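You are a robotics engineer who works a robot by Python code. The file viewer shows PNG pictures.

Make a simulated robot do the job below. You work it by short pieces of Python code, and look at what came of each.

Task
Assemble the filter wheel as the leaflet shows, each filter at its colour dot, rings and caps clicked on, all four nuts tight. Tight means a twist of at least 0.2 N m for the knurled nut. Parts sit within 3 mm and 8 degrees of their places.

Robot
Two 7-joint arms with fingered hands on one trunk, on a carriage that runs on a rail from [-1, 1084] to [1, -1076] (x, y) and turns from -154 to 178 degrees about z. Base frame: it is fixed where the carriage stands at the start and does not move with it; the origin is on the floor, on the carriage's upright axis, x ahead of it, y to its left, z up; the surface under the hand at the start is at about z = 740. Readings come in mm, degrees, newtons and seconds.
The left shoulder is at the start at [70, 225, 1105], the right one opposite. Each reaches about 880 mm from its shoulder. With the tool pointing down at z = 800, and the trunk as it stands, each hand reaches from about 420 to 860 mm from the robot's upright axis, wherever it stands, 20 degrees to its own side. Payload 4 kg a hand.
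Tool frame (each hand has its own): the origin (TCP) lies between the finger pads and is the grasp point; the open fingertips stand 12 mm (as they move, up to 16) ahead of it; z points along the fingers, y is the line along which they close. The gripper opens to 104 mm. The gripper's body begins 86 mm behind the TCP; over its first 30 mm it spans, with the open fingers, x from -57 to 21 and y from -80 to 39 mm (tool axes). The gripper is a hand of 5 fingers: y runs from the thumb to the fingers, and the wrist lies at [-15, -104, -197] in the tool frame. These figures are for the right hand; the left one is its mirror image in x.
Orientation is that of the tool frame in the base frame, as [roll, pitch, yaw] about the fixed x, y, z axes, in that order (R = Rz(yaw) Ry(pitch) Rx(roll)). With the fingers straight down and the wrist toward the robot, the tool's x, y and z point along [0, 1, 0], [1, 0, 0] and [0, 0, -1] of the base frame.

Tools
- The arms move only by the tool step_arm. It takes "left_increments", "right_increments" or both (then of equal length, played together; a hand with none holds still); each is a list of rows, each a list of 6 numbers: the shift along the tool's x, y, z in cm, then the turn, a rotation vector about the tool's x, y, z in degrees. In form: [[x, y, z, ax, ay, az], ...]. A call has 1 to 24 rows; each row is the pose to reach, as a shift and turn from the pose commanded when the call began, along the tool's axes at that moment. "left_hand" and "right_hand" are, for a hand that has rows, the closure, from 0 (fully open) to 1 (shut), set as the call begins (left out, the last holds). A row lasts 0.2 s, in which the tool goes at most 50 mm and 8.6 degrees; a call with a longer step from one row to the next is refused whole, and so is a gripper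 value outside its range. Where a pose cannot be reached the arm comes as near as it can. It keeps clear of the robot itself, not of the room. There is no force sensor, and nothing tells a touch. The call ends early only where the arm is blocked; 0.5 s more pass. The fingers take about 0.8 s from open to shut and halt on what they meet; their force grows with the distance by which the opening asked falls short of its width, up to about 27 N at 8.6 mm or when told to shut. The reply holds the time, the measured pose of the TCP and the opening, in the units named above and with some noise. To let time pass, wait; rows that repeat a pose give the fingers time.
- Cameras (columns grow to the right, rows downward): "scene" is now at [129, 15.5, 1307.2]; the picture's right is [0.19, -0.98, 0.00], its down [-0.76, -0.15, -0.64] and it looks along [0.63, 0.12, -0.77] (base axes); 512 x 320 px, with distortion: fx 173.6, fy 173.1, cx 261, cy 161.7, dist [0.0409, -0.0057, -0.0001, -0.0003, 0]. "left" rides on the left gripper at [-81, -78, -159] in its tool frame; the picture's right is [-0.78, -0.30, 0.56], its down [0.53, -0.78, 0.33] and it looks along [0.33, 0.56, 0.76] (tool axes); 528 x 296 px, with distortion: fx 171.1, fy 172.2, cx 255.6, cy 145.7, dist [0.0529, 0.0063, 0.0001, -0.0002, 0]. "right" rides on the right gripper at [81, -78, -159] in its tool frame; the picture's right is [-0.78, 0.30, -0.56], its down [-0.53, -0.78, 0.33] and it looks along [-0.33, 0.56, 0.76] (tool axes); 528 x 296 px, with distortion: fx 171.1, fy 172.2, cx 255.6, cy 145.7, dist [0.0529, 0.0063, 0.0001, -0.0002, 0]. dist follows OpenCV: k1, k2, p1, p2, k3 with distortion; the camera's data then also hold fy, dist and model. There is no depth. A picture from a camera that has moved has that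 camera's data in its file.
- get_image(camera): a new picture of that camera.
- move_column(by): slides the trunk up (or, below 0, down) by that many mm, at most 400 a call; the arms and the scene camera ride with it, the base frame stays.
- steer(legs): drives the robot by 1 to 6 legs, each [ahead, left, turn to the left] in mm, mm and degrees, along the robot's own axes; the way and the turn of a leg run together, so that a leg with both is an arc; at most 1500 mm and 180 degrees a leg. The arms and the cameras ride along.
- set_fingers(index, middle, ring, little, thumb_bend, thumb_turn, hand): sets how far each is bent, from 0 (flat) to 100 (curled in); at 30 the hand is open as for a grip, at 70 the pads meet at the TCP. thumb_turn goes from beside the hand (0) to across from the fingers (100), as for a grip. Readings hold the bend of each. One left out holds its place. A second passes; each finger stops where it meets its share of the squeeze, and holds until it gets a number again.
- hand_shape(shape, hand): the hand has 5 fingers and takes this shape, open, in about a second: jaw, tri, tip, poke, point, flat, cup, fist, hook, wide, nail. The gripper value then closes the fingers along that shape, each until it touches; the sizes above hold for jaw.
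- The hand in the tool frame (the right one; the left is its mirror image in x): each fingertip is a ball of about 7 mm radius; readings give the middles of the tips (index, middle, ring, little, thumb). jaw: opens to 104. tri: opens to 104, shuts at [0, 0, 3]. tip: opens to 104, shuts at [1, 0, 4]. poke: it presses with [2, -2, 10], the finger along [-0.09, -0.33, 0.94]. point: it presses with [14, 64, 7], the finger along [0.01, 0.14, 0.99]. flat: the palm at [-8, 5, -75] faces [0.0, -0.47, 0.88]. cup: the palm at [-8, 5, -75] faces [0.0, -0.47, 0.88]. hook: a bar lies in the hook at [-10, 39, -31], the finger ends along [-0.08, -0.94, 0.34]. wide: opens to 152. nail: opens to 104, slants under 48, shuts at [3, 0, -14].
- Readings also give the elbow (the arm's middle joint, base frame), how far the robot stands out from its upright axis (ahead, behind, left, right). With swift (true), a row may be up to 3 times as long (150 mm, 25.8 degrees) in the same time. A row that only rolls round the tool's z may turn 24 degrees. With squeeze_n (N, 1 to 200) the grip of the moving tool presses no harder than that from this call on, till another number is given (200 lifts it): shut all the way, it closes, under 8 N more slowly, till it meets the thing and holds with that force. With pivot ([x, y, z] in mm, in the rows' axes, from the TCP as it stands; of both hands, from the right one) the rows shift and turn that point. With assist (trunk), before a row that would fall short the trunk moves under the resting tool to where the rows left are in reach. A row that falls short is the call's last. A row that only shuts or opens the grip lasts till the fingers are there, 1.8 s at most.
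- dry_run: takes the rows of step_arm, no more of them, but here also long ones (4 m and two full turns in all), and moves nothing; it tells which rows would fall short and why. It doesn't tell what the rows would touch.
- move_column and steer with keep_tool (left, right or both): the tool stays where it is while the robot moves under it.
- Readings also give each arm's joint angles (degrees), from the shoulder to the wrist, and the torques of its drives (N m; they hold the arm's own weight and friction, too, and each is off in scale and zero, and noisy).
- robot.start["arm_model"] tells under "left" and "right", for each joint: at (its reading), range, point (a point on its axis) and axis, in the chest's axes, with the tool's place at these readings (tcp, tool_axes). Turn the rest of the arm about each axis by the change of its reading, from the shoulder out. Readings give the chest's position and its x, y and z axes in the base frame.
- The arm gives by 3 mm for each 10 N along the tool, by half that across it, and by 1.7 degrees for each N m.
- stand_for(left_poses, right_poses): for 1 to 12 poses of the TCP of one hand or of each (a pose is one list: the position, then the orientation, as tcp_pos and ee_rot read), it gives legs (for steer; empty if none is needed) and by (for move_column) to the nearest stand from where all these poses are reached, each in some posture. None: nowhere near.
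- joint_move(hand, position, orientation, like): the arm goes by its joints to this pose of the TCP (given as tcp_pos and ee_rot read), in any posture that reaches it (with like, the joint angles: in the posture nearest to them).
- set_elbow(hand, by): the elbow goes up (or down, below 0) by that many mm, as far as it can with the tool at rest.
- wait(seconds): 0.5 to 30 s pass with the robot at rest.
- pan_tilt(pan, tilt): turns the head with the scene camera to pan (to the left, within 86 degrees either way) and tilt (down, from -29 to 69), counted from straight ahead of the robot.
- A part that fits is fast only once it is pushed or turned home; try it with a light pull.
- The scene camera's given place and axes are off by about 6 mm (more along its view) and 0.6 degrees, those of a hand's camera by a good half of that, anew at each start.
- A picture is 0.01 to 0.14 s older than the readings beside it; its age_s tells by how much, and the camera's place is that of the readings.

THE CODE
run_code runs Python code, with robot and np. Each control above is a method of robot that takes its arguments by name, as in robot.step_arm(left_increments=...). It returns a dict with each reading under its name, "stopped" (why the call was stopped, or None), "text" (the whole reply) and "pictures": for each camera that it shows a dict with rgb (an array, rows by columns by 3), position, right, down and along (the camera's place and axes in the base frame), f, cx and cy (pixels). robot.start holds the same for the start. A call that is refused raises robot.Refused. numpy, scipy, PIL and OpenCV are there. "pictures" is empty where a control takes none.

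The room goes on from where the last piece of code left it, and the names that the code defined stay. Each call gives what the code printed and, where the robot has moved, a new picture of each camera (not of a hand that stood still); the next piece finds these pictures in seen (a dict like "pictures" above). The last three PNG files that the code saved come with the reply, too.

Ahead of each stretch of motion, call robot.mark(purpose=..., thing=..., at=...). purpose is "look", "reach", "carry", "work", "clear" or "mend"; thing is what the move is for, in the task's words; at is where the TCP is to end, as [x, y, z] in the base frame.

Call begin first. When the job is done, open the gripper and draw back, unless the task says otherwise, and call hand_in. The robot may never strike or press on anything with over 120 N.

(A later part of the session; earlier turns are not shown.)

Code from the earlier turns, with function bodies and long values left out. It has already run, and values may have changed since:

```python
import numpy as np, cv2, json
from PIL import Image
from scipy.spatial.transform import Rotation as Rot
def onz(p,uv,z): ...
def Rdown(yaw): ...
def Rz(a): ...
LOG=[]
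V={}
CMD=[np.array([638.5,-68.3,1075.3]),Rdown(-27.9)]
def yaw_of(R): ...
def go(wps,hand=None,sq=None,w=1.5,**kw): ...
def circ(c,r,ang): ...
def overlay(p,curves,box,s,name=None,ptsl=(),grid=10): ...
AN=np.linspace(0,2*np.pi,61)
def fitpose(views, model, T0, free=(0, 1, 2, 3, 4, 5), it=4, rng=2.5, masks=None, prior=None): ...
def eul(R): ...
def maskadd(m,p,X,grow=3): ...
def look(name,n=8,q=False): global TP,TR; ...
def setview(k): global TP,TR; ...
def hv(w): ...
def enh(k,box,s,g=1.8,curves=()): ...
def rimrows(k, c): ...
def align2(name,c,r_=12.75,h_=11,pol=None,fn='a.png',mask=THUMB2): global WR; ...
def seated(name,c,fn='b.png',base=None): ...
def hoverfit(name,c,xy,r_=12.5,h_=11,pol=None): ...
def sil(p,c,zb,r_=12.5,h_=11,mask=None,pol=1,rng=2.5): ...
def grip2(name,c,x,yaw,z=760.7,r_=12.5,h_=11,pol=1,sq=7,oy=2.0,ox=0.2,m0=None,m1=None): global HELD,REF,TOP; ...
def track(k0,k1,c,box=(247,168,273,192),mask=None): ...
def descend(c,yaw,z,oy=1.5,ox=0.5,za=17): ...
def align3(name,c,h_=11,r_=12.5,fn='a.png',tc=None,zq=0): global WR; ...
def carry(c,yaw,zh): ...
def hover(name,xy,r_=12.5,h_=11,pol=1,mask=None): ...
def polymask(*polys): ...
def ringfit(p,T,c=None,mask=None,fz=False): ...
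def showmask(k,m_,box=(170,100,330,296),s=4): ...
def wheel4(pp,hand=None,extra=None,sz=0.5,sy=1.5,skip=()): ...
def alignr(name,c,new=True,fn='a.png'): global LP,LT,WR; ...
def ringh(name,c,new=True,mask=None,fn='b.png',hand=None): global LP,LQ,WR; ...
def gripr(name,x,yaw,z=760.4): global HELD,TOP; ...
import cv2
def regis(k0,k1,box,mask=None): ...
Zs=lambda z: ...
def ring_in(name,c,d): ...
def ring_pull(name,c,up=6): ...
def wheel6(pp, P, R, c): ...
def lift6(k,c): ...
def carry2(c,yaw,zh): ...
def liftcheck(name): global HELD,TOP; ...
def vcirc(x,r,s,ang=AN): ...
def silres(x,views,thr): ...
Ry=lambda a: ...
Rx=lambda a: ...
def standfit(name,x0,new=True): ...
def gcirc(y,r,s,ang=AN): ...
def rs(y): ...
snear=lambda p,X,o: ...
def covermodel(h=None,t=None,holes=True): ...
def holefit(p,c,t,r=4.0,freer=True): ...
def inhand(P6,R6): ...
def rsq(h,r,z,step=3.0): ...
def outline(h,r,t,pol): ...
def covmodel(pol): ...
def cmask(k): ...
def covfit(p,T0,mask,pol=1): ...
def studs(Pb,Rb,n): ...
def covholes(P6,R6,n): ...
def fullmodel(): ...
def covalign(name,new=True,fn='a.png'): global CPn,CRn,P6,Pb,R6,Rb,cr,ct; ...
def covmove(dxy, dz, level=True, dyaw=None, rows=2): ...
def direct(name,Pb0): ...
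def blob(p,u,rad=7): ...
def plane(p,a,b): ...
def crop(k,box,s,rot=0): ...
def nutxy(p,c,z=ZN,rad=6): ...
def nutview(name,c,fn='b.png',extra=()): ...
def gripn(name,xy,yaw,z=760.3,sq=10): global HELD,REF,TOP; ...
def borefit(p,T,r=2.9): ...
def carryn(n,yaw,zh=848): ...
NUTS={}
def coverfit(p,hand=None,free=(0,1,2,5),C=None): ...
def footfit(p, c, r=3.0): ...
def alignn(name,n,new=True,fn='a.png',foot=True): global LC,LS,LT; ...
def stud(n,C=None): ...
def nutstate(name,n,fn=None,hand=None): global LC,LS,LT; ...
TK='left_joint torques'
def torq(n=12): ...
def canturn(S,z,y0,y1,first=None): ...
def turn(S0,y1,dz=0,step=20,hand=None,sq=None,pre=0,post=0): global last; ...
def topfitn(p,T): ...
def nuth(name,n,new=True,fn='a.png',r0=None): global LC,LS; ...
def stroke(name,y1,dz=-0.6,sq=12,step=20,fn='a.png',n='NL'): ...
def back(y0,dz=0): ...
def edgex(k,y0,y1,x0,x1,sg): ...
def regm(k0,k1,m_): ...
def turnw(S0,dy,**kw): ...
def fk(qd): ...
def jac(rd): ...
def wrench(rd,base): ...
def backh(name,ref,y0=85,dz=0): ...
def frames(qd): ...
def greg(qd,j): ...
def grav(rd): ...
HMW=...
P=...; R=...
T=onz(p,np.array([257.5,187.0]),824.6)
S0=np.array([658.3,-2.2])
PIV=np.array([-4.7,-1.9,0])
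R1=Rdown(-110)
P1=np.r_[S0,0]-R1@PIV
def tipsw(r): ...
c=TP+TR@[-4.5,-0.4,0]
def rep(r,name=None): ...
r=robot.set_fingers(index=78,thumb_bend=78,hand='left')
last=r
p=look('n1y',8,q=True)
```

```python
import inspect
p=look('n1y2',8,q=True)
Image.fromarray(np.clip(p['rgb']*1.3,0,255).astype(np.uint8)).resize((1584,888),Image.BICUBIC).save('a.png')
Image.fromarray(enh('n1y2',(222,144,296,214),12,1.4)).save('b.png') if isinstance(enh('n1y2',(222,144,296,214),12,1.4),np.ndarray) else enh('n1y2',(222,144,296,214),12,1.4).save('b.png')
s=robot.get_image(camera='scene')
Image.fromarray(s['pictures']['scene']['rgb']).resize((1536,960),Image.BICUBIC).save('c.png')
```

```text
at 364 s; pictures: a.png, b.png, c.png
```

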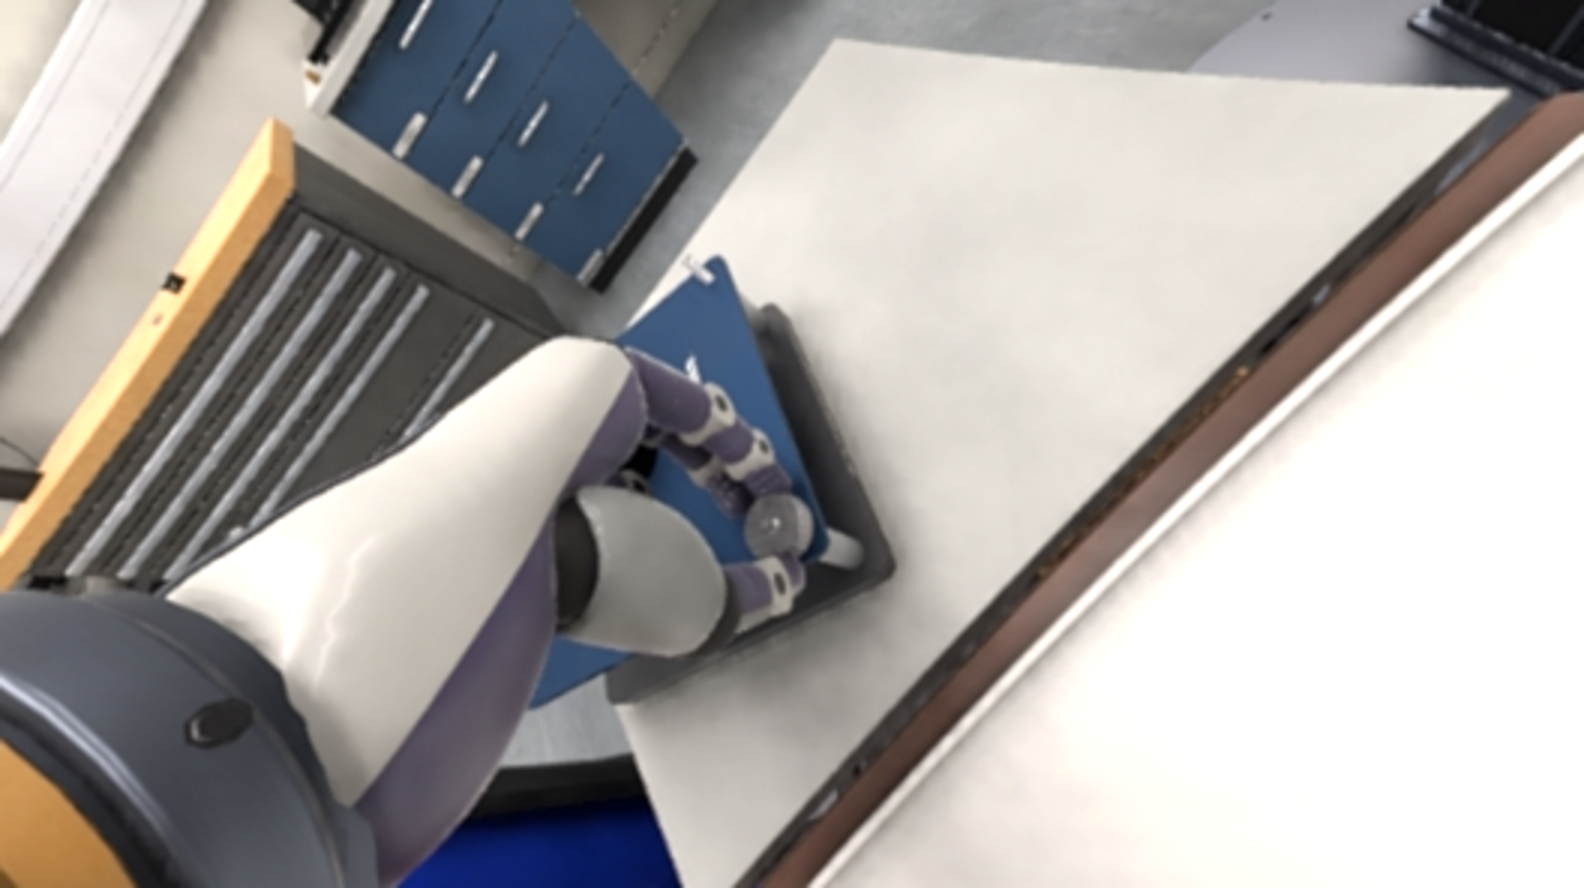

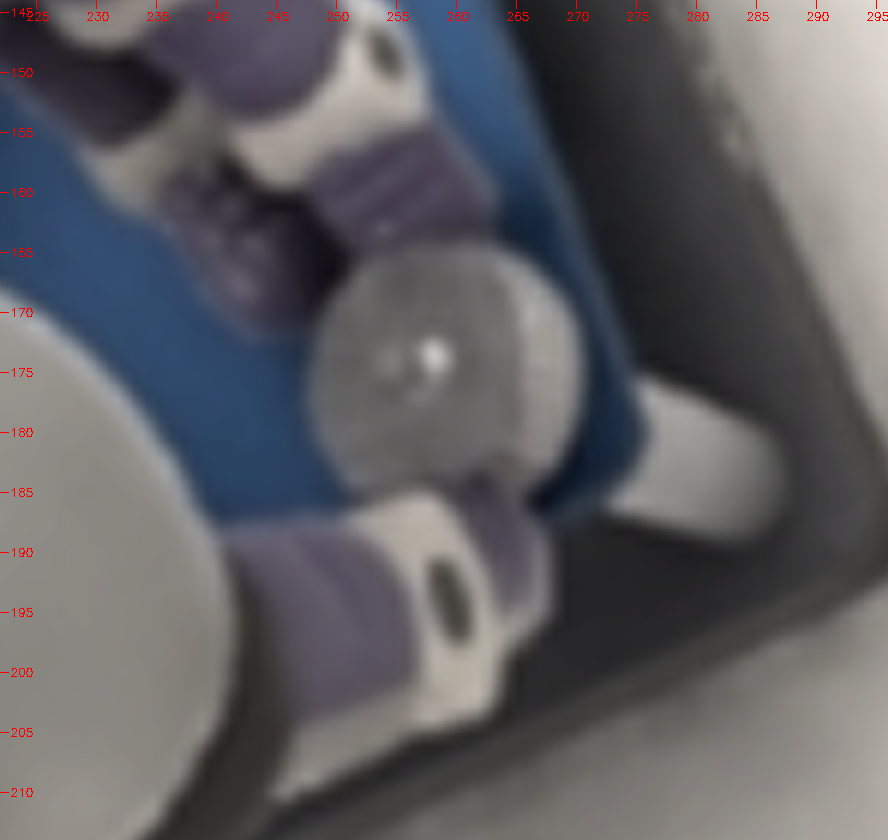

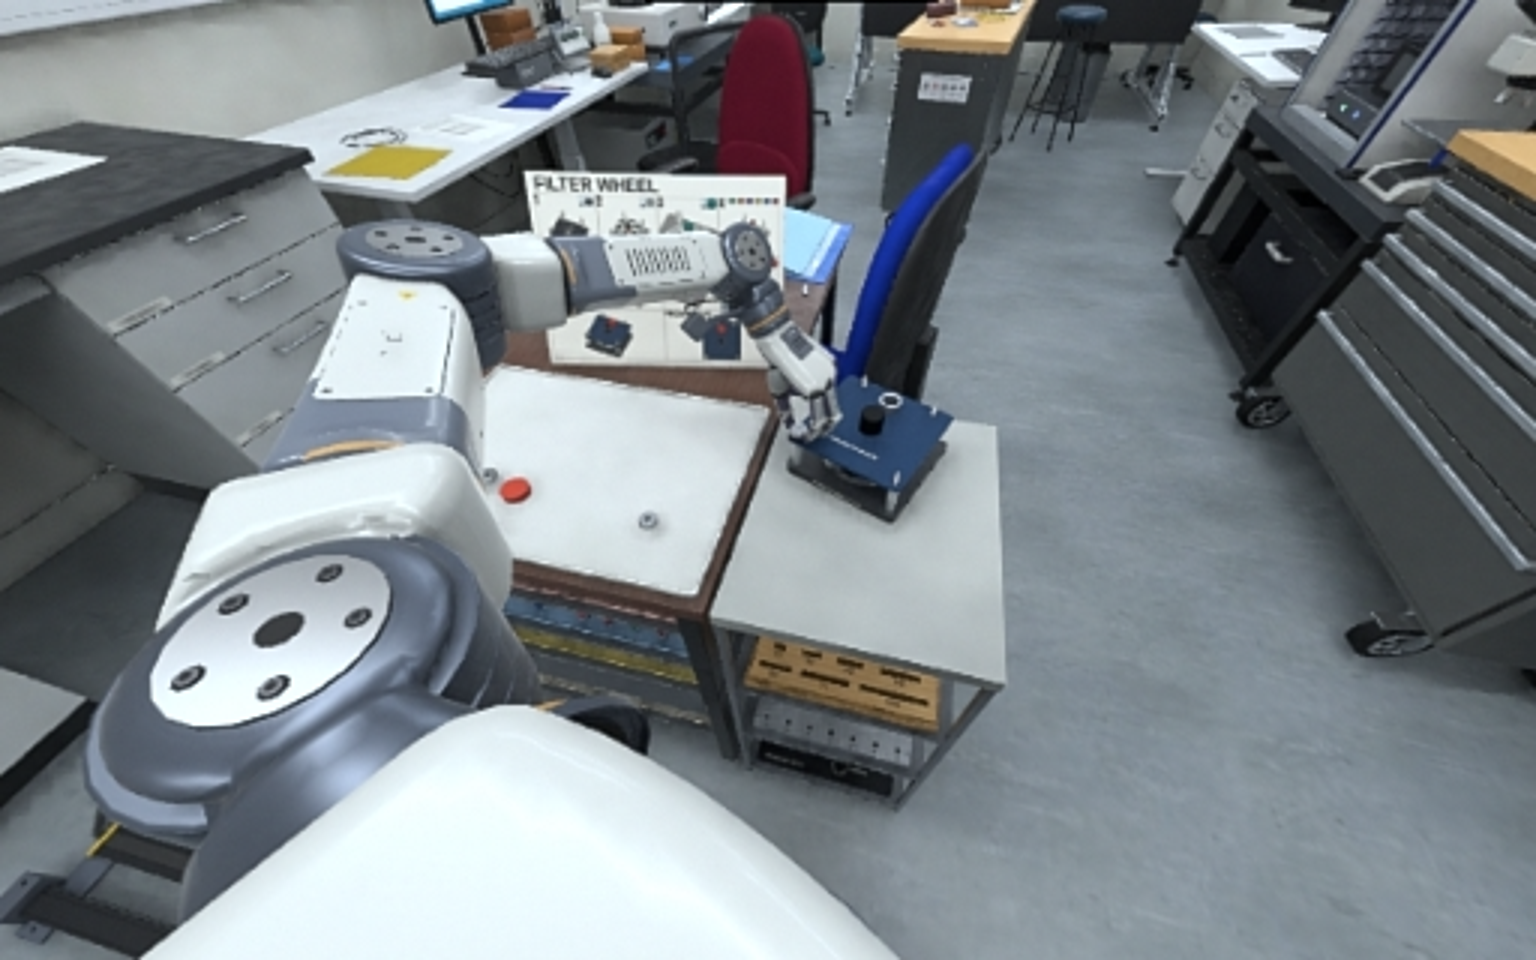

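```python
robot.mark(purpose='work',thing='knurled nut (near left)',at=[float(x) for x in CMD[0]])
ws=[]
for y in (-119,-128):
    r=turn(S0,y,0,step=4.5);w=rep(r);ws.append(w)
    ft=tipsw(r)
    if np.hypot(w[0],w[1])>12.5 or w[5]>0.33 or ft[0,0]-ft[2,0]>2.5:break
p=look('n1z',8,q=True)
Image.fromarray(enh('n1z',(222,144,296,214),12,1.4)).save('b.png')
```

```text
t 365.3 tcp [663.9  -1.6 822.9] yaw -118.6 rot [-179.8, -0.1, -28.6] cmd [661.49  -6.14 824.7 ] w 17.9  
  t 365.3 bend [61.0, 57.0, 95.0, 96.0, 67.0, 100.0] tips [[-8.2, 19.6, 4.5], [8.9, 23.1, 3.6], [-2.4, -12.9, 4.1]] index-thumb x -5.8 F [-2.34  8.07 -0.59] Mz 0.11 tcp-cmd [ 2.41  4.54 -1.8 ]
t 366.3 tcp [662.5  -1.  824.4] yaw -127.7 rot [-179.6, 0.0, -37.7] cmd [660.83  -6.59 824.7 ] w 17.8  
  t 366.3 bend [61.0, 57.0, 95.0, 96.0, 67.0, 100.0] tips [[-8.2, 19.6, 4.5], [8.9, 23.1, 3.6], [-3.3, -12.5, 3.5]] index-thumb x -4.9 F [ 1.3   8.94 -1.32] Mz -0.03 tcp-cmd [ 1.67  5.59 -0.3 ]
at 366 s; pictures: scene, left, b.png
```

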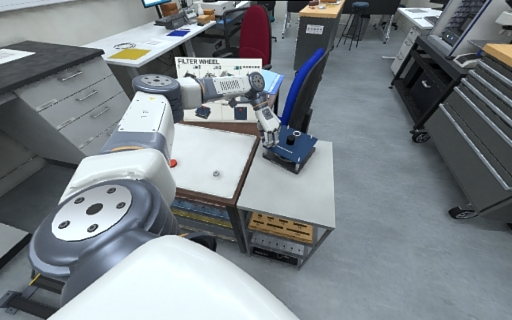

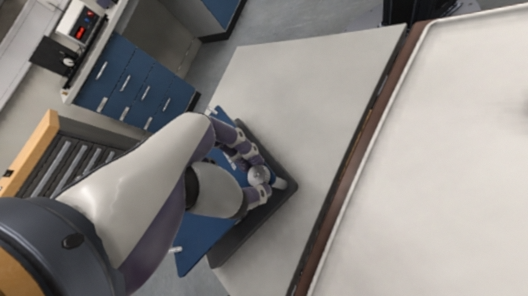

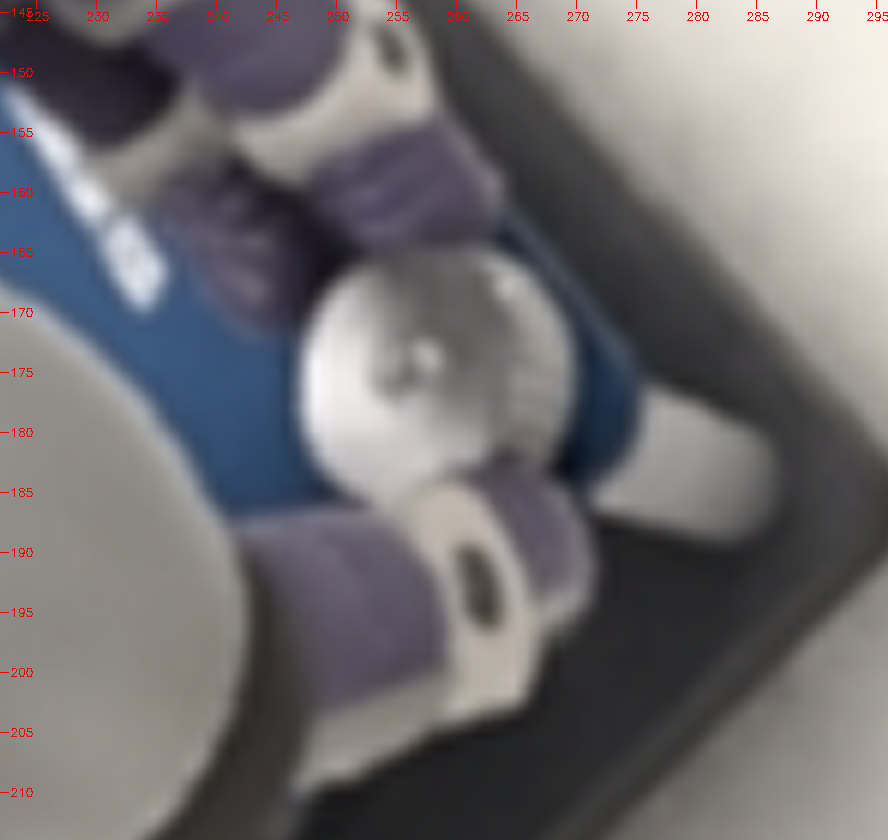

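```python
for y in (-138,-148):
    r=turn(S0,y,0,step=5);w=rep(r);ws.append(w)
    ft=tipsw(r)
    if np.hypot(w[0],w[1])>12.5 or w[5]>0.33 or ft[0,0]-ft[2,0]>2.5:break
p=look('n1za',8,q=True)
Image.fromarray(enh('n1za',(222,144,296,214),12,1.4)).save('b.png')
```

```text
t 367.1 tcp [662.   -2.  823.7] yaw -137.4 rot [-179.9, 0.2, -47.4] cmd [660.03  -6.96 824.7 ] w 17.3  
  t 367.1 bend [61.0, 57.0, 95.0, 96.0, 67.0, 100.0] tips [[-8.2, 19.6, 4.5], [8.9, 23.1, 3.6], [-4.8, -12.8, 4.4]] index-thumb x -3.4 F [ 2.34 10.37  0.83] Mz -0.01 tcp-cmd [ 1.97  4.96 -1.  ]
t 368.0 tcp [660.6  -0.8 824.1] yaw -147.7 rot [180.0, 0.2, -57.7] cmd [659.18  -7.19 824.7 ] w 15.1  
  t 368.0 bend [62.0, 57.0, 95.0, 96.0, 67.0, 99.0] tips [[-8.4, 17.9, 3.8], [8.9, 23.1, 3.6], [-6.1, -13.6, 3.9]] index-thumb x -2.3 F [ 5.64  9.58 -0.11] Mz 0.07 tcp-cmd [ 1.42  6.39 -0.6 ]
at 368 s; pictures: scene, left, b.png
```

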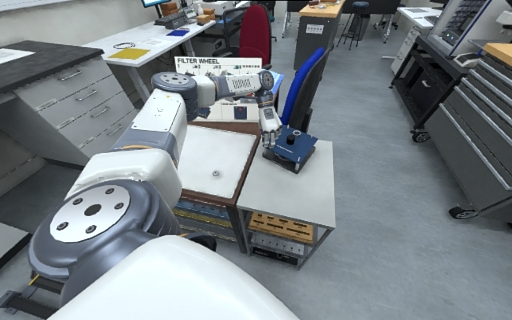

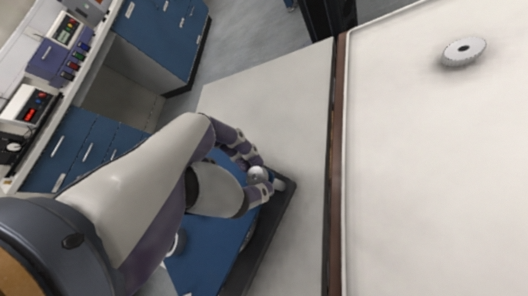

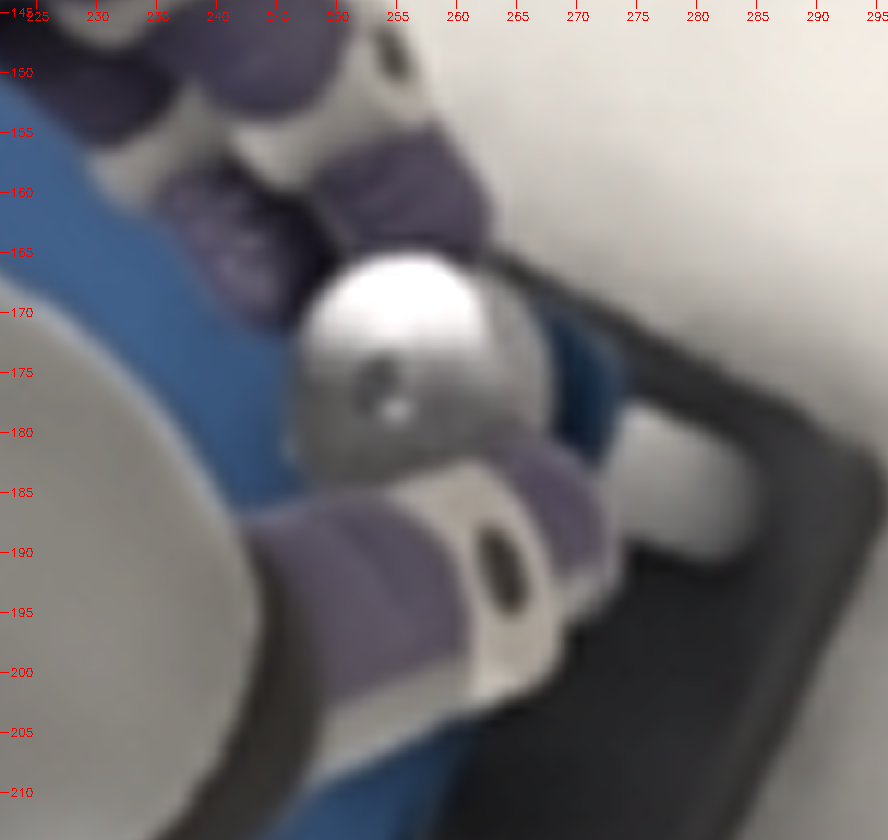

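```python
print(len(LOG))
for L in LOG[-45:]:
    r=L['r'];print(r['time_s'],r['left_shape'],r['left_gripper_width'],r['left_bend'],np.array(r['left_fingertips'])[[0,1,4]].tolist())
print([k for k in robot.start.keys()])
print(robot.start['arm_model']['left'])
```

```text
196
255.0 tri 35.3 [55.0, 55.0, 95.0, 96.0, 57.0, 100.0] [[-8.4, 24.1, 3.6], [8.4, 26.3, 3.6], [-0.2, -27.2, 3.4]]
256.2 tri 35.3 [55.0, 55.0, 95.0, 96.0, 57.0, 100.0] [[-8.4, 24.1, 3.6], [8.4, 26.3, 3.6], [-0.2, -27.2, 3.4]]
257.2 tri 25.8 [60.0, 60.0, 97.0, 98.0, 60.0, 100.0] [[-8.4, 19.7, 4.2], [8.0, 18.8, 4.1], [0.4, -21.7, 3.9]]
261.3 tri 25.0 [60.0, 59.0, 100.0, 100.0, 60.0, 100.0] [[-8.4, 19.7, 4.2], [8.0, 18.8, 4.1], [0.4, -21.7, 3.9]]
262.2 tri 24.8 [60.0, 60.0, 100.0, 100.0, 60.0, 100.0] [[-9.0, 18.2, 4.5], [8.6, 20.0, 3.0], [0.4, -21.7, 3.9]]
263.5 tri 22.1 [61.0, 60.0, 100.0, 100.0, 61.0, 100.0] [[-9.2, 17.9, 4.0], [8.6, 20.0, 3.0], [0.4, -21.0, 3.1]]
264.7 tri 24.9 [61.0, 60.0, 100.0, 100.0, 59.0, 100.0] [[-9.1, 19.5, 4.2], [8.6, 20.0, 3.0], [-0.4, -22.8, 2.9]]
267.9 tri 42.5 [54.0, 53.0, 95.0, 96.0, 54.0, 100.0] [[-8.8, 28.1, 3.9], [9.4, 28.9, 4.2], [0.4, -30.4, 3.2]]
269.4 tri 42.5 [54.0, 53.0, 95.0, 96.0, 54.0, 100.0] [[-8.8, 28.1, 3.9], [9.4, 28.9, 4.2], [0.4, -30.4, 3.2]]
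270.5 tri 25.7 [59.0, 60.0, 96.0, 97.0, 60.0, 100.0] [[-8.5, 21.2, 3.8], [7.2, 19.4, 4.0], [0.2, -23.5, 3.5]]
273.4 tri 22.5 [59.0, 64.0, 99.0, 100.0, 61.0, 100.0] [[-8.5, 21.2, 3.8], [8.4, 13.1, 4.5], [0.2, -20.6, 3.3]]
274.7 tri 46.1 [52.0, 52.0, 96.0, 97.0, 53.0, 100.0] [[-9.3, 29.5, 4.0], [8.0, 29.9, 3.9], [0.2, -32.2, 2.7]]
276.7 tri 40.0 [54.0, 55.0, 95.0, 96.0, 55.0, 100.0] [[-7.8, 27.2, 4.0], [7.7, 27.1, 4.1], [-0.2, -27.9, 2.2]]
277.8 tri 40.0 [54.0, 55.0, 95.0, 96.0, 55.0, 100.0] [[-7.8, 27.2, 4.0], [7.7, 27.1, 4.1], [-0.2, -27.9, 2.2]]
279.0 tri 28.3 [61.0, 60.0, 95.0, 96.0, 58.0, 100.0] [[-8.5, 18.6, 4.7], [8.0, 21.3, 4.1], [0.4, -24.7, 3.3]]
282.0 tri 27.1 [62.0, 61.0, 100.0, 100.0, 58.0, 100.0] [[-8.2, 18.4, 3.7], [8.1, 19.0, 2.7], [0.0, -23.8, 2.9]]
283.1 tri 27.1 [62.0, 61.0, 100.0, 100.0, 58.0, 100.0] [[-8.2, 18.4, 3.7], [8.1, 19.0, 2.7], [0.0, -23.8, 2.9]]
284.4 tri 24.6 [63.0, 62.0, 100.0, 100.0, 59.0, 100.0] [[-9.3, 16.4, 4.2], [8.7, 18.5, 2.7], [0.8, -21.9, 2.4]]
285.5 tri 24.9 [61.0, 61.0, 100.0, 100.0, 59.0, 100.0] [[-9.3, 17.6, 3.4], [8.7, 18.8, 2.8], [0.3, -23.2, 3.1]]
289.6 tri 38.9 [55.0, 55.0, 95.0, 96.0, 55.0, 100.0] [[-9.0, 26.8, 4.5], [9.8, 26.5, 3.8], [-0.1, -28.2, 2.5]]
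291.2 tri 38.9 [55.0, 55.0, 95.0, 96.0, 55.0, 100.0] [[-9.0, 26.8, 4.5], [9.8, 26.5, 3.8], [-0.1, -28.2, 2.5]]
292.8 tri 26.0 [60.0, 60.0, 100.0, 100.0, 59.0, 100.0] [[-9.5, 20.1, 3.7], [8.6, 21.2, 4.3], [-0.3, -20.5, 4.0]]
294.7 tri 23.9 [60.0, 60.0, 100.0, 100.0, 60.0, 100.0] [[-7.9, 20.0, 3.2], [10.0, 19.6, 4.2], [0.2, -19.4, 3.1]]
299.4 tri 23.6 [61.0, 60.0, 100.0, 100.0, 61.0, 100.0] [[-7.2, 19.0, 4.6], [10.0, 19.6, 4.2], [1.5, -19.5, 3.2]]
300.2 tri 23.6 [61.0, 60.0, 100.0, 100.0, 61.0, 100.0] [[-7.2, 19.0, 4.6], [10.0, 19.6, 4.2], [1.5, -19.5, 3.2]]
301.5 tri 23.6 [61.0, 60.0, 100.0, 100.0, 61.0, 100.0] [[-7.2, 19.0, 4.6], [10.0, 19.6, 4.2], [1.5, -19.5, 3.2]]
302.7 tri 23.6 [61.0, 60.0, 100.0, 100.0, 61.0, 100.0] [[-7.2, 19.0, 4.6], [10.0, 19.6, 4.2], [1.5, -19.5, 3.2]]
304.0 tri 23.6 [61.0, 60.0, 100.0, 100.0, 61.0, 100.0] [[-7.2, 19.0, 4.6], [10.0, 19.6, 4.2], [1.5, -19.5, 3.2]]
306.1 tri 36.7 [56.0, 56.0, 95.0, 96.0, 56.0, 100.0] [[-7.1, 25.1, 4.3], [8.4, 25.9, 3.7], [0.0, -25.8, 2.5]]
308.4 tri 36.7 [56.0, 56.0, 95.0, 96.0, 56.0, 100.0] [[-7.1, 25.1, 4.3], [8.4, 25.9, 3.7], [0.0, -25.8, 2.5]]
309.5 tri 36.7 [56.0, 56.0, 95.0, 96.0, 56.0, 100.0] [[-7.1, 25.1, 4.3], [8.4, 25.9, 3.7], [0.0, -25.8, 2.5]]
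311.0 tri 17.4 [64.0, 64.0, 98.0, 99.0, 62.0, 100.0] [[-9.2, 14.6, 4.2], [7.1, 15.6, 3.7], [0.4, -16.7, 3.2]]
313.4 tri 17.4 [64.0, 64.0, 100.0, 100.0, 62.0, 100.0] [[-9.2, 14.6, 4.2], [7.1, 15.6, 3.7], [0.4, -16.7, 3.2]]
314.2 tri 17.7 [64.0, 64.0, 100.0, 100.0, 62.0, 100.0] [[-9.2, 14.6, 4.2], [7.1, 15.6, 3.7], [-0.4, -17.1, 2.4]]
315.2 tri 17.7 [64.0, 64.0, 100.0, 100.0, 62.0, 100.0] [[-9.2, 14.6, 4.2], [7.1, 15.6, 3.7], [-0.4, -17.1, 2.4]]
316.0 tri 17.7 [64.0, 64.0, 100.0, 100.0, 62.0, 100.0] [[-9.2, 14.6, 4.2], [7.1, 15.6, 3.7], [-0.4, -17.1, 2.4]]
316.8 tri 17.7 [64.0, 64.0, 100.0, 100.0, 62.0, 100.0] [[-9.2, 14.6, 4.2], [7.1, 15.6, 3.7], [-0.4, -17.1, 2.4]]
317.4 tri 18.0 [65.0, 64.0, 100.0, 100.0, 62.0, 100.0] [[-9.7, 13.5, 4.9], [8.1, 13.8, 4.3], [-1.8, -17.9, 2.5]]
318.0 tri 18.5 [64.0, 64.0, 100.0, 100.0, 62.0, 100.0] [[-8.0, 15.0, 3.9], [8.1, 13.8, 4.3], [-0.9, -16.7, 3.4]]
319.6 tri 19.1 [65.0, 65.0, 100.0, 100.0, 62.0, 100.0] [[-7.6, 15.1, 2.3], [8.8, 13.7, 4.1], [-0.4, -17.6, 2.2]]
320.9 tri 19.2 [65.0, 65.0, 100.0, 100.0, 62.0, 100.0] [[-8.3, 14.3, 3.3], [8.8, 13.7, 4.1], [1.0, -17.9, 1.8]]
322.4 tri 18.1 [65.0, 65.0, 100.0, 100.0, 62.0, 100.0] [[-8.3, 14.3, 3.3], [8.8, 13.7, 4.1], [-1.1, -18.2, 2.9]]
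323.0 tri 23.8 [62.0, 63.0, 100.0, 100.0, 59.0, 100.0] [[-9.2, 17.7, 3.9], [7.7, 17.4, 4.3], [-0.6, -21.0, 2.6]]
361.3 tri 45.7 [52.0, 52.0, 95.0, 96.0, 51.0, 100.0] [[-9.9, 28.9, 3.8], [9.5, 29.7, 3.7], [0.8, -32.3, 3.7]]
363.2 tri 30.5 [57.0, 57.0, 95.0, 96.0, 58.0, 100.0] [[-8.5, 22.9, 3.8], [8.9, 23.1, 3.6], [0.9, -24.5, 3.1]]
['stopped', 'text', 'time_s', 'left_tcp_pos', 'left_ee_rot', 'left_gripper_width', 'left_shape', 'left_bend', 'left_fingertips', 'left_joint angles', 'left_joint torques', 'left_elbow', 'right_tcp_pos', 'right_ee_rot', 'right_gripper_width', 'right_shape', 'right_bend', 'right_fingertips', 'right_joint angles', 'right_joint torques', 'right_elbow', 'trunk travel left (down, up)', 'robot x, y, heading', 'stands out', 'chest position', 'chest axes', 'head pan, tilt', 'pictures', 'arm_model']
{'at': [62.46, 44.65, -15.36, 106.81, 53.17, -114.95, 25.03], 'range': [[-66.0, 170.0], [-23.0, 147.0], [-147.0, 147.0], [2.0, 144.0], [-164.0, 164.0], [-115.0, 115.0], [-172.0, 172.0]], 'point': [[70.0, 155.0, 0.0], [70.0, 225.0, 0.0], [134.3, 296.7, -33.6], [296.7, 460.2, -96.5], [353.5, 433.3, -13.2], [441.0, 349.8, 167.7], [474.1, 349.8, 123.8]], 'axis': [[0.0, -1.0, 0.0], [0.4624, 0.0, 0.8867], [-0.6308, -0.7028, 0.329], [0.4784, -0.686, -0.5482], [-0.4024, 0.3836, -0.8312], [-0.338, -0.9061, -0.2546], [-0.6017, 0.0, 0.7987]], 'slides': [False, False, False, False, False, False, False], 'tcp': [545.4, 334.8, -29.6], 'tool_axes': [[0.0001, 1.0, 0.0], [1.0, -0.0001, -0.0001], [-0.0001, 0.0, -1.0]]}
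at 368 s; pictures: none, as the robot has not moved
```

```python
p=look('n1zb',24,q=True)
def big(k,box,s,g=1.0):
    a=V[k]['rgb'] if isinstance(V[k],dict) else V[k]
    x0,y0,x1,y1=box;c=np.array(a[y0:y1,x0:x1],float).mean(2);c=(c-c.min())/(c.max()-c.min())*255
    return cv2.resize(c.astype(np.float32),None,fx=s,fy=s,interpolation=cv2.INTER_LANCZOS4).clip(0,255).astype(np.uint8)
Image.fromarray(big('n1zb',(434,28,494,74),16)).save('a.png')
Image.fromarray(np.hstack([big(k,(243,160,275,192),14) for k in ('n1y2','n1z','n1zb')])).save('b.png')
print(robot.start['left_bend'],robot.start['left_fingertips'],robot.start['right_bend'])
print([k for k in V.keys()][-40:])
```

```text
[30.0, 30.0, 30.0, 30.0, 30.0, 97.0] [[-5.8, 57.7, 3.1], [10.3, 59.1, 4.5], [28.2, 58.9, -1.1], [43.1, 56.9, -19.1], [0.3, -58.9, 2.1]] [30.0, 30.0, 30.0, 30.0, 30.0, 97.0]
['c3', 'c4', 'c5', 'c6', 'c7', 'c8', 'c9', 'c10', 'n1', 'n1a', 'n1b', 'n1c', 'n1d', 'n1e', 'n1f0', 'n1f1', 'n1f2', 'n1g', 'n1h', 'n1i', 'n1j', 'n1k', 'n1l', 'n1m', 'n1n', 'n1o', 'n1p', 'n1q', 'n1r', 'n1s', 'n1t', 'n1u', 'n1v', 'n1w', 'n1x', 'n1y', 'n1y2', 'n1z', 'n1za', 'n1zb']
at 368 s; pictures: a.png, b.png
```

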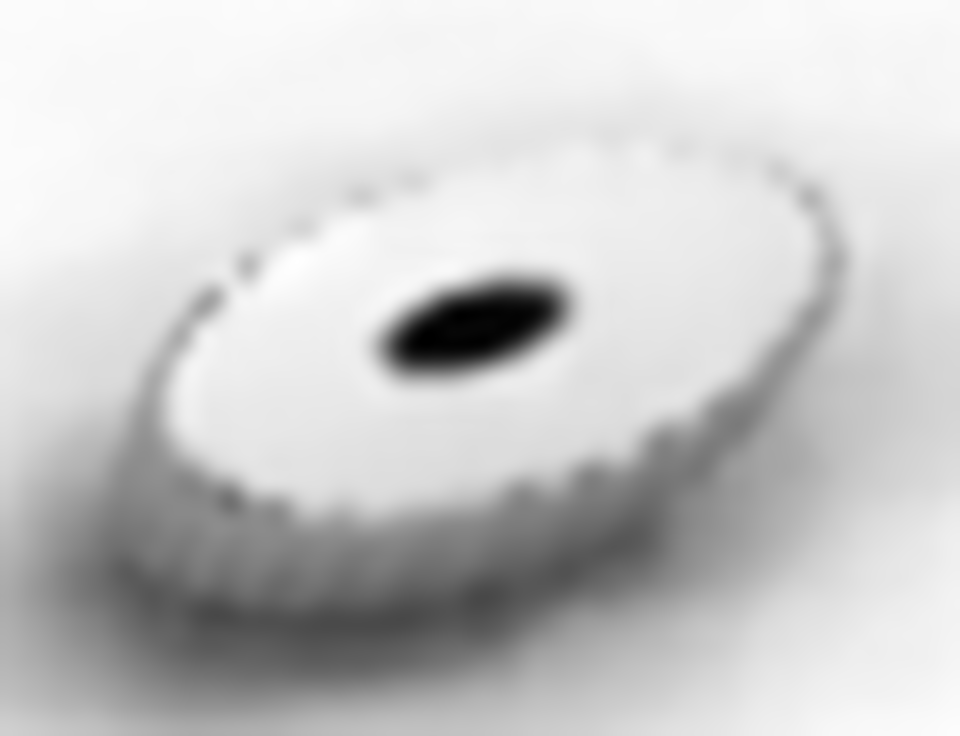

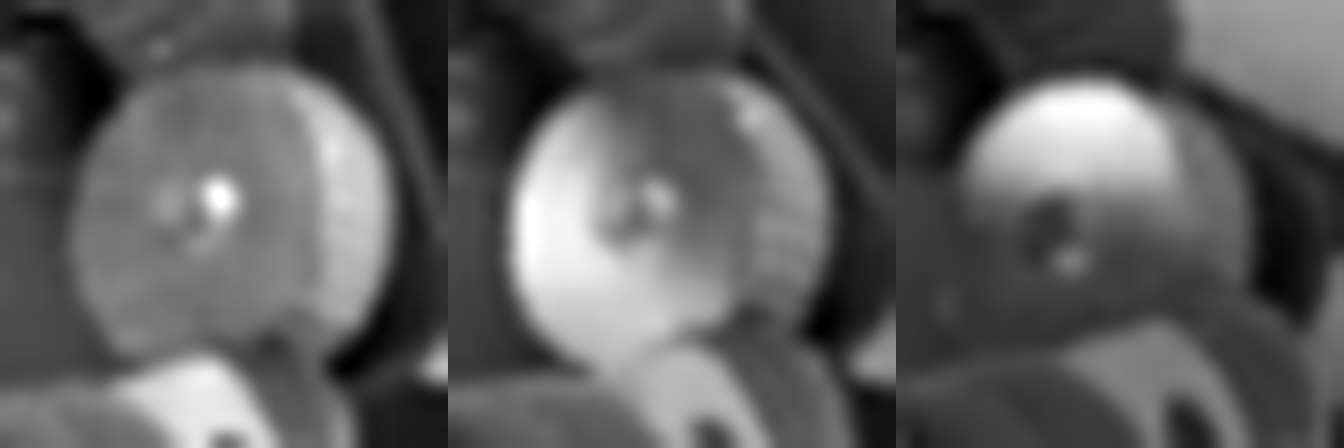

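```python
for k in ['n1g','n1h','n1i','n1j','n1k','n1l','n1m','n1n','n1o','n1p','n1q','n1r','n1s','n1t','n1u','n1v','n1w','n1x','n1y','n1z','n1za']:
    r=V[k]['read'];cm=V[k]['cmd'];w=wrench(r,grav(r))[0]
    p=setview(k)
    print(k,r['time_s'],'yaw %.0f'%yaw_of(cm[1]),r['left_bend'],tipsw(r).tolist(),'\n      W',w,'tq',np.round(np.array(r[TK])-grav(r),2),'d tool',np.round(cm[1].T@(TP-cm[0]),1),'rot',np.round(np.degrees(Rot.from_matrix(cm[1].T@TR).as_rotvec()),2))
```

```text
n1g 318.0 yaw 58 [64.0, 64.0, 100.0, 100.0, 62.0, 100.0] [[-8.0, 15.0, 3.9], [8.1, 13.8, 4.3], [-0.9, -16.7, 3.4]] 
      W [ 1.74 -1.86  4.07 -0.04  0.02 -0.07] tq [-2.68 -0.77 -1.32  0.53  0.86  0.08 -0.08] d tool [-1.6  0.3 -2.3] rot [-0.03 -0.33  0.14]
n1h 319.6 yaw -10 [65.0, 65.0, 100.0, 100.0, 62.0, 100.0] [[-7.6, 15.1, 2.3], [8.8, 13.7, 4.1], [-0.4, -17.6, 2.2]] 
      W [ 0.07 -0.61  2.05  0.1  -0.1   0.07] tq [-1.16 -0.03 -0.91 -0.12  0.42 -0.07 -0.04] d tool [ 0.5  0.3 -2.5] rot [-0.11  0.11 -0.08]
n1i 320.9 yaw -80 [65.0, 65.0, 100.0, 100.0, 62.0, 100.0] [[-8.3, 14.3, 3.3], [8.8, 13.7, 4.1], [1.0, -17.9, 1.8]] 
      W [-1.05  0.34  2.74 -0.03 -0.09  0.17] tq [-1.83 -0.77 -1.06  0.24  0.06 -0.42 -0.07] d tool [ 0.4  0.3 -1.4] rot [-0.28  0.17  0.1 ]
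n1j 322.4 yaw -150 [65.0, 65.0, 100.0, 100.0, 62.0, 100.0] [[-8.3, 14.3, 3.3], [8.8, 13.7, 4.1], [-1.1, -18.2, 2.9]] 
      W [-0.17  1.12  2.51  0.01 -0.08  0.18] tq [-1.21 -0.89 -1.04  0.27 -0.11 -0.14 -0.1 ] d tool [ 0.9 -0.4 -1.5] rot [-0.16  0.03 -0.03]
n1k 323.0 yaw -150 [62.0, 63.0, 100.0, 100.0, 59.0, 100.0] [[-9.2, 17.7, 3.9], [7.7, 17.4, 4.3], [-0.6, -21.0, 2.6]] 
      W [ 0.11 -0.42 -0.7   0.03 -0.02  0.01] tq [ 0.13  0.13  0.54  0.01 -0.06  0.01  0.  ] d tool [ 1.1 -0.7 -0.2] rot [-0.18  0.02  0.02]
n1l 325.9 yaw 85 [59.0, 58.0, 95.0, 96.0, 57.0, 100.0] [[-9.1, 21.4, 4.6], [8.3, 22.4, 3.3], [0.2, -22.7, 2.8]] 
      W [ 0.11  0.11 -0.14 -0.04  0.07 -0.02] tq [ 0.22 -0.23 -0.3  -0.3   0.06 -0.12 -0.03] d tool [-0.7  0.5 -1.5] rot [-0.26 -0.23  0.1 ]
n1m 330.1 yaw -150 [65.0, 66.0, 100.0, 100.0, 62.0, 100.0] [[-8.3, 14.5, 2.8], [8.9, 13.3, 3.6], [0.5, -18.1, 2.1]] 
      W [-1.72  0.4  -0.28 -0.03 -0.01  0.01] tq [-1.06  0.48  0.28 -0.15 -0.09 -0.43  0.07] d tool [ 0.   0.9 -0.7] rot [-0.07  0.12  0.25]
n1n 333.8 yaw 85 [59.0, 59.0, 95.0, 96.0, 57.0, 100.0] [[-9.5, 22.0, 4.0], [8.7, 21.8, 4.2], [0.0, -23.2, 3.2]] 
      W [ 0.16 -0.28 -0.63 -0.03  0.07 -0.04] tq [-0.02 -0.34  0.32 -0.21  0.07 -0.1  -0.02] d tool [-0.   0.2  0.2] rot [-0.04 -0.11 -0.16]
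n1o 337.5 yaw -150 [65.0, 66.0, 100.0, 100.0, 62.0, 100.0] [[-9.1, 14.1, 2.7], [8.9, 12.9, 2.9], [-0.3, -18.2, 2.6]] 
      W [-2.15 -1.04 -1.49  0.06 -0.16  0.09] tq [ 0.51  0.61 -0.56 -0.54 -0.46 -0.56  0.11] d tool [-1.   0.7  1.1] rot [-0.35  0.02  0.08]
n1p 341.2 yaw 85 [59.0, 58.0, 95.0, 96.0, 57.0, 100.0] [[-9.0, 22.0, 3.9], [8.0, 23.4, 3.8], [0.1, -22.2, 1.7]] 
      W [ 0.01 -0.09 -0.27 -0.01  0.08 -0.06] tq [ 0.37 -0.22 -0.2  -0.33  0.09 -0.07 -0.01] d tool [0.5 0.2 0.1] rot [ 0.   -0.02 -0.22]
n1q 345.3 yaw -150 [65.0, 66.0, 100.0, 100.0, 62.0, 100.0] [[-7.4, 14.1, 4.0], [9.3, 12.8, 3.8], [1.0, -19.1, 3.0]] 
      W [-2.58 -0.59  0.94  0.01 -0.02  0.01] tq [-0.84  1.11 -1.11 -0.38 -0.48 -0.41  0.08] d tool [ 0.9 -0.1 -0.8] rot [-0.05  0.02  0.14]
n1r 346.7 yaw -168 [65.0, 70.0, 100.0, 100.0, 62.0, 100.0] [[-8.9, 12.4, 3.9], [13.8, 9.8, 3.7], [1.9, -16.2, 2.2]] 
      W [-2.11  2.69  0.52 -0.04 -0.1   0.1 ] tq [-1.47 -0.07 -0.84  0.11 -0.05 -0.79  0.08] d tool [ 1.  -1.4 -0.5] rot [-0.29  0.32 -0.08]
n1s 350.6 yaw 85 [58.0, 58.0, 95.0, 96.0, 57.0, 100.0] [[-8.6, 22.0, 4.0], [8.3, 21.8, 4.0], [0.2, -23.0, 2.7]] 
      W [ 0.1   0.07 -1.01  0.12  0.05  0.06] tq [ 0.69  0.31  0.23  0.05  0.06  0.01 -0.08] d tool [ 0.3 -1.3 -0.4] rot [ 0.01 -0.19 -0.07]
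n1t 354.5 yaw -150 [64.0, 66.0, 100.0, 100.0, 62.0, 100.0] [[-8.8, 14.1, 3.5], [9.0, 13.2, 4.3], [-0.8, -17.4, 2.4]] 
      W [-2.62 -0.47  0.29  0.04 -0.15  0.12] tq [-0.87  0.53 -0.84 -0.45 -0.54 -0.62  0.08] d tool [ 1.6  0.3 -1.1] rot [-0.29  0.11 -0.15]
n1u 355.9 yaw -168 [64.0, 66.0, 100.0, 100.0, 62.0, 100.0] [[-7.7, 14.2, 3.3], [9.3, 12.1, 3.9], [-2.7, -17.1, 3.4]] 
      W [-3.94  0.49  1.83 -0.11 -0.03  0.13] tq [-1.86  1.03 -1.7  -0.93 -0.62 -0.72  0.04] d tool [ 1.2 -0.8 -1.2] rot [-0.28  0.37 -0.04]
n1v 360.1 yaw -150 [71.0, 69.0, 100.0, 100.0, 68.0, 99.0] [[-7.9, 5.8, 2.1], [10.9, 10.5, 3.1], [-8.0, 1.4, -2.3]] 
      W [13.08 -5.92 -1.31  0.05 -0.07  0.01] tq [ 4.41 -3.57  3.92 -1.    0.38  2.93 -0.49] d tool [-7.2  0.9  0.1] rot [-0.63 -0.31  0.15]
n1w 361.3 yaw -150 [52.0, 52.0, 95.0, 96.0, 51.0, 100.0] [[-9.9, 28.9, 3.8], [9.5, 29.7, 3.7], [0.8, -32.3, 3.7]] 
      W [-0.13  0.19  0.19  0.03 -0.01 -0.08] tq [ 0.06  0.1  -0.25  0.07 -0.01  0.02  0.07] d tool [-1.4 -0.6 -0.2] rot [-0.1  -0.05  0.1 ]
n1x 363.2 yaw -110 [57.0, 57.0, 95.0, 96.0, 58.0, 100.0] [[-8.5, 22.9, 3.8], [8.9, 23.1, 3.6], [0.9, -24.5, 3.1]] 
      W [-0.23  0.12  0.32  0.05  0.03 -0.  ] tq [-0.02  0.06 -0.22  0.29 -0.08 -0.02 -0.01] d tool [ 0.4 -0.4 -0.6] rot [ 0.25 -0.01  0.03]
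n1y 364.4 yaw -110 [61.0, 57.0, 95.0, 96.0, 67.0, 100.0] [[-8.2, 19.6, 4.5], [8.9, 23.1, 3.6], [-0.5, -13.3, 4.1]] 
      W [-0.75  8.25  0.1  -0.13  0.02  0.07] tq [-0.1  -4.03  0.97  2.88  1.71  0.01  0.04] d tool [ 0.9 -3.8  1.7] rot [ 0.39  0.24 -0.22]
n1z 366.3 yaw -128 [61.0, 57.0, 95.0, 96.0, 67.0, 100.0] [[-8.2, 19.6, 4.5], [8.9, 23.1, 3.6], [-3.3, -12.5, 3.5]] 
      W [ 1.3   8.94 -1.32 -0.21  0.05 -0.03] tq [ 0.32 -4.39  1.42  2.5   2.21 -0.02  0.05] d tool [-1.5 -4.8  0.6] rot [ 0.34  0.15 -0.32]
n1za 368.0 yaw -148 [62.0, 57.0, 95.0, 96.0, 67.0, 99.0] [[-8.4, 17.9, 3.8], [8.9, 23.1, 3.6], [-6.1, -13.6, 3.9]] 
      W [ 5.64  9.58 -0.11 -0.1   0.05  0.07] tq [-0.43 -5.54  2.09  3.02  2.41  0.21 -0.18] d tool [-4.7 -5.6  0.3] rot [-0.07 -0.18 -0.28]
at 368 s; pictures: none, as the robot has not moved
```

```python
for i,L in enumerate(LOG):
    r=L['r']
    if 'left_joint angles' not in r:continue
    w=wrench(r,grav(r))[0]
    if abs(w[2])>1.8 or np.hypot(w[0],w[1])>3:
        print(i,r['time_s'],r['left_shape'],'w',r['left_gripper_width'],'cmd z %.1f'%L['cmd'][0][2],'z',r['left_tcp_pos'][2],'W',w)
print(set(L['r']['left_shape'] for L in LOG))
```

```text
6 19.3 tri w 24.9 cmd z 838.1 z 837.3 W [ 0.36  0.3  -2.71 -0.   -0.13  0.07]
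7 20.5 tri w 24.5 cmd z 822.1 z 821.0 W [ 0.02  1.09 -2.64  0.02 -0.02  0.11]
17 37.3 tri w 11.9 cmd z 798.8 z 799.6 W [ 0.08 -3.08  1.74  0.03 -0.04  0.04]
18 38.2 tri w 13.4 cmd z 793.8 z 800.4 W [-0.88 -2.98  9.52  0.06 -0.02  0.02]
19 39.5 tri w 14.7 cmd z 803.8 z 803.0 W [-0.3  -4.26 -3.13 -0.06 -0.04  0.03]
22 44.3 tri w 0.0 cmd z 802.5 z 812.4 W [-1.98 -0.64 13.44 -0.    0.01  0.02]
26 50.2 tri w 15.4 cmd z 805.5 z 804.6 W [ 0.98 -1.2  -3.27  0.03  0.    0.06]
32 64.7 tri w 18.5 cmd z 787.8 z 788.7 W [-0.74  1.41  1.85  0.03  0.1  -0.11]
34 67.4 tri w 36.6 cmd z 782.8 z 783.6 W [-0.5  -0.25  2.16 -0.04  0.06 -0.04]
41 83.9 tri w 32.6 cmd z 783.2 z 783.1 W [ 0.37 -0.42  2.06  0.02  0.06 -0.04]
42 86.4 tri w 31.8 cmd z 787.5 z 792.3 W [ 0.83 -0.61  7.76 -0.06  0.13 -0.08]
43 88.8 tri w 32.2 cmd z 788.0 z 791.4 W [ 3.3  -0.85  5.04  0.13  0.11 -0.16]
45 91.0 tri w 31.0 cmd z 781.8 z 784.4 W [-1.19  0.01  3.1   0.09 -0.    0.04]
46 91.8 tri w 15.4 cmd z 781.8 z 784.5 W [-0.1  -0.52  3.96  0.09  0.06 -0.07]
48 95.0 tri w 15.4 cmd z 791.4 z 793.7 W [ 0.34 -0.59  3.25  0.04  0.1  -0.13]
53 101.9 tri w 14.9 cmd z 783.9 z 783.9 W [-1.   -0.38  2.03  0.02 -0.05  0.11]
54 102.7 tri w 15.0 cmd z 782.1 z 783.5 W [-2.25  0.37  5.45  0.01  0.08 -0.17]
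59 108.6 tri w 17.9 cmd z 791.8 z 793.1 W [ 0.14  0.33  3.73 -0.02  0.07 -0.06]
65 115.6 tri w 18.5 cmd z 782.4 z 784.3 W [ 0.25  0.99  2.07  0.02  0.02 -0.02]
78 133.9 tri w 18.3 cmd z 782.3 z 783.7 W [-1.28 -1.39  3.77 -0.11  0.    0.04]
81 139.4 tri w 32.5 cmd z 759.6 z 759.7 W [ 1.19 -2.16 -3.27  0.05 -0.07  0.07]
85 146.0 tri w 17.9 cmd z 784.4 z 784.0 W [-1.3   0.89  1.92 -0.04  0.07 -0.05]
89 152.2 tri w 36.7 cmd z 759.6 z 759.9 W [ 0.47  0.79  2.02 -0.02 -0.05 -0.  ]
101 173.4 tri w 17.7 cmd z 782.9 z 784.3 W [ 1.18  1.71  2.68  0.09 -0.06  0.09]
102 173.8 tri w 18.3 cmd z 782.0 z 784.1 W [ 0.54  1.37  3.38 -0.13  0.07 -0.08]
105 179.2 tri w 41.7 cmd z 759.3 z 758.8 W [ 0.84 -1.72 -2.38  0.03 -0.03  0.08]
110 186.3 tri w 26.0 cmd z 783.3 z 784.6 W [-0.54  0.98  2.91 -0.02  0.05 -0.12]
112 189.4 tri w 0.0 cmd z 788.5 z 794.1 W [ 1.09  1.69  7.79 -0.08 -0.08  0.03]
113 190.3 tri w 0.0 cmd z 784.1 z 793.1 W [ 1.71 -0.06 10.68  0.04 -0.02  0.04]
128 210.7 tri w 25.3 cmd z 779.0 z 782.9 W [-0.05  0.23  5.94 -0.1  -0.06  0.09]
129 212.0 tri w 25.3 cmd z 789.0 z 787.2 W [ 0.54 -0.74 -3.84  0.01 -0.06  0.04]
136 224.5 tri w 25.2 cmd z 778.6 z 783.3 W [0.68 0.4  9.5  0.13 0.   0.01]
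137 225.8 tri w 25.2 cmd z 789.1 z 789.5 W [ 0.54  0.14 -2.61 -0.05  0.05 -0.03]
149 250.0 tri w 26.2 cmd z 778.8 z 782.3 W [-0.73  1.73  6.6  -0.05  0.    0.02]
150 251.1 tri w 26.6 cmd z 788.1 z 786.8 W [-0.07 -0.99 -2.8  -0.05 -0.06  0.07]
156 263.5 tri w 22.1 cmd z 778.2 z 783.8 W [ 0.99  2.71  9.49 -0.01 -0.05  0.08]
157 264.7 tri w 24.9 cmd z 789.7 z 788.8 W [ 0.12  0.88 -3.4  -0.03  0.02 -0.04]
168 284.4 tri w 24.6 cmd z 778.5 z 784.4 W [-0.24  1.09  8.31  0.05  0.03  0.  ]
169 285.5 tri w 24.9 cmd z 789.6 z 789.3 W [ 0.94 -0.28 -4.11  0.02  0.01  0.08]
172 292.8 tri w 26.0 cmd z 768.0 z 767.1 W [ 0.44 -0.44 -3.46 -0.04 -0.01  0.03]
173 294.7 tri w 23.9 cmd z 794.0 z 794.2 W [ 0.86 -1.45 -7.34 -0.05 -0.05 -0.04]
174 299.4 tri w 23.6 cmd z 860.8 z 860.6 W [ 0.51  0.33 -5.13  0.07 -0.06  0.08]
175 300.2 tri w 23.6 cmd z 854.8 z 855.0 W [ 0.59 -0.17 -5.38 -0.11 -0.01  0.  ]
176 301.5 tri w 23.6 cmd z 847.8 z 848.3 W [-0.4   0.35 -4.55  0.02  0.01  0.  ]
177 302.7 tri w 23.6 cmd z 840.3 z 840.5 W [ 1.04  0.22 -5.97  0.04 -0.02  0.05]
178 304.0 tri w 23.6 cmd z 828.3 z 829.2 W [ 2.13  0.32 -3.33 -0.12 -0.04 -0.03]
189 318.0 tri w 18.5 cmd z 826.4 z 829.3 W [ 1.74 -1.86  4.07 -0.04  0.02 -0.07]
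190 319.6 tri w 19.1 cmd z 826.4 z 829.4 W [ 0.07 -0.61  2.05  0.1  -0.1   0.07]
191 320.9 tri w 19.2 cmd z 826.2 z 827.9 W [-1.05  0.34  2.74 -0.03 -0.09  0.17]
192 322.4 tri w 18.1 cmd z 826.2 z 827.7 W [-0.17  1.12  2.51  0.01 -0.08  0.18]
{'tri'}
at 368 s; pictures: none, as the robot has not moved
```

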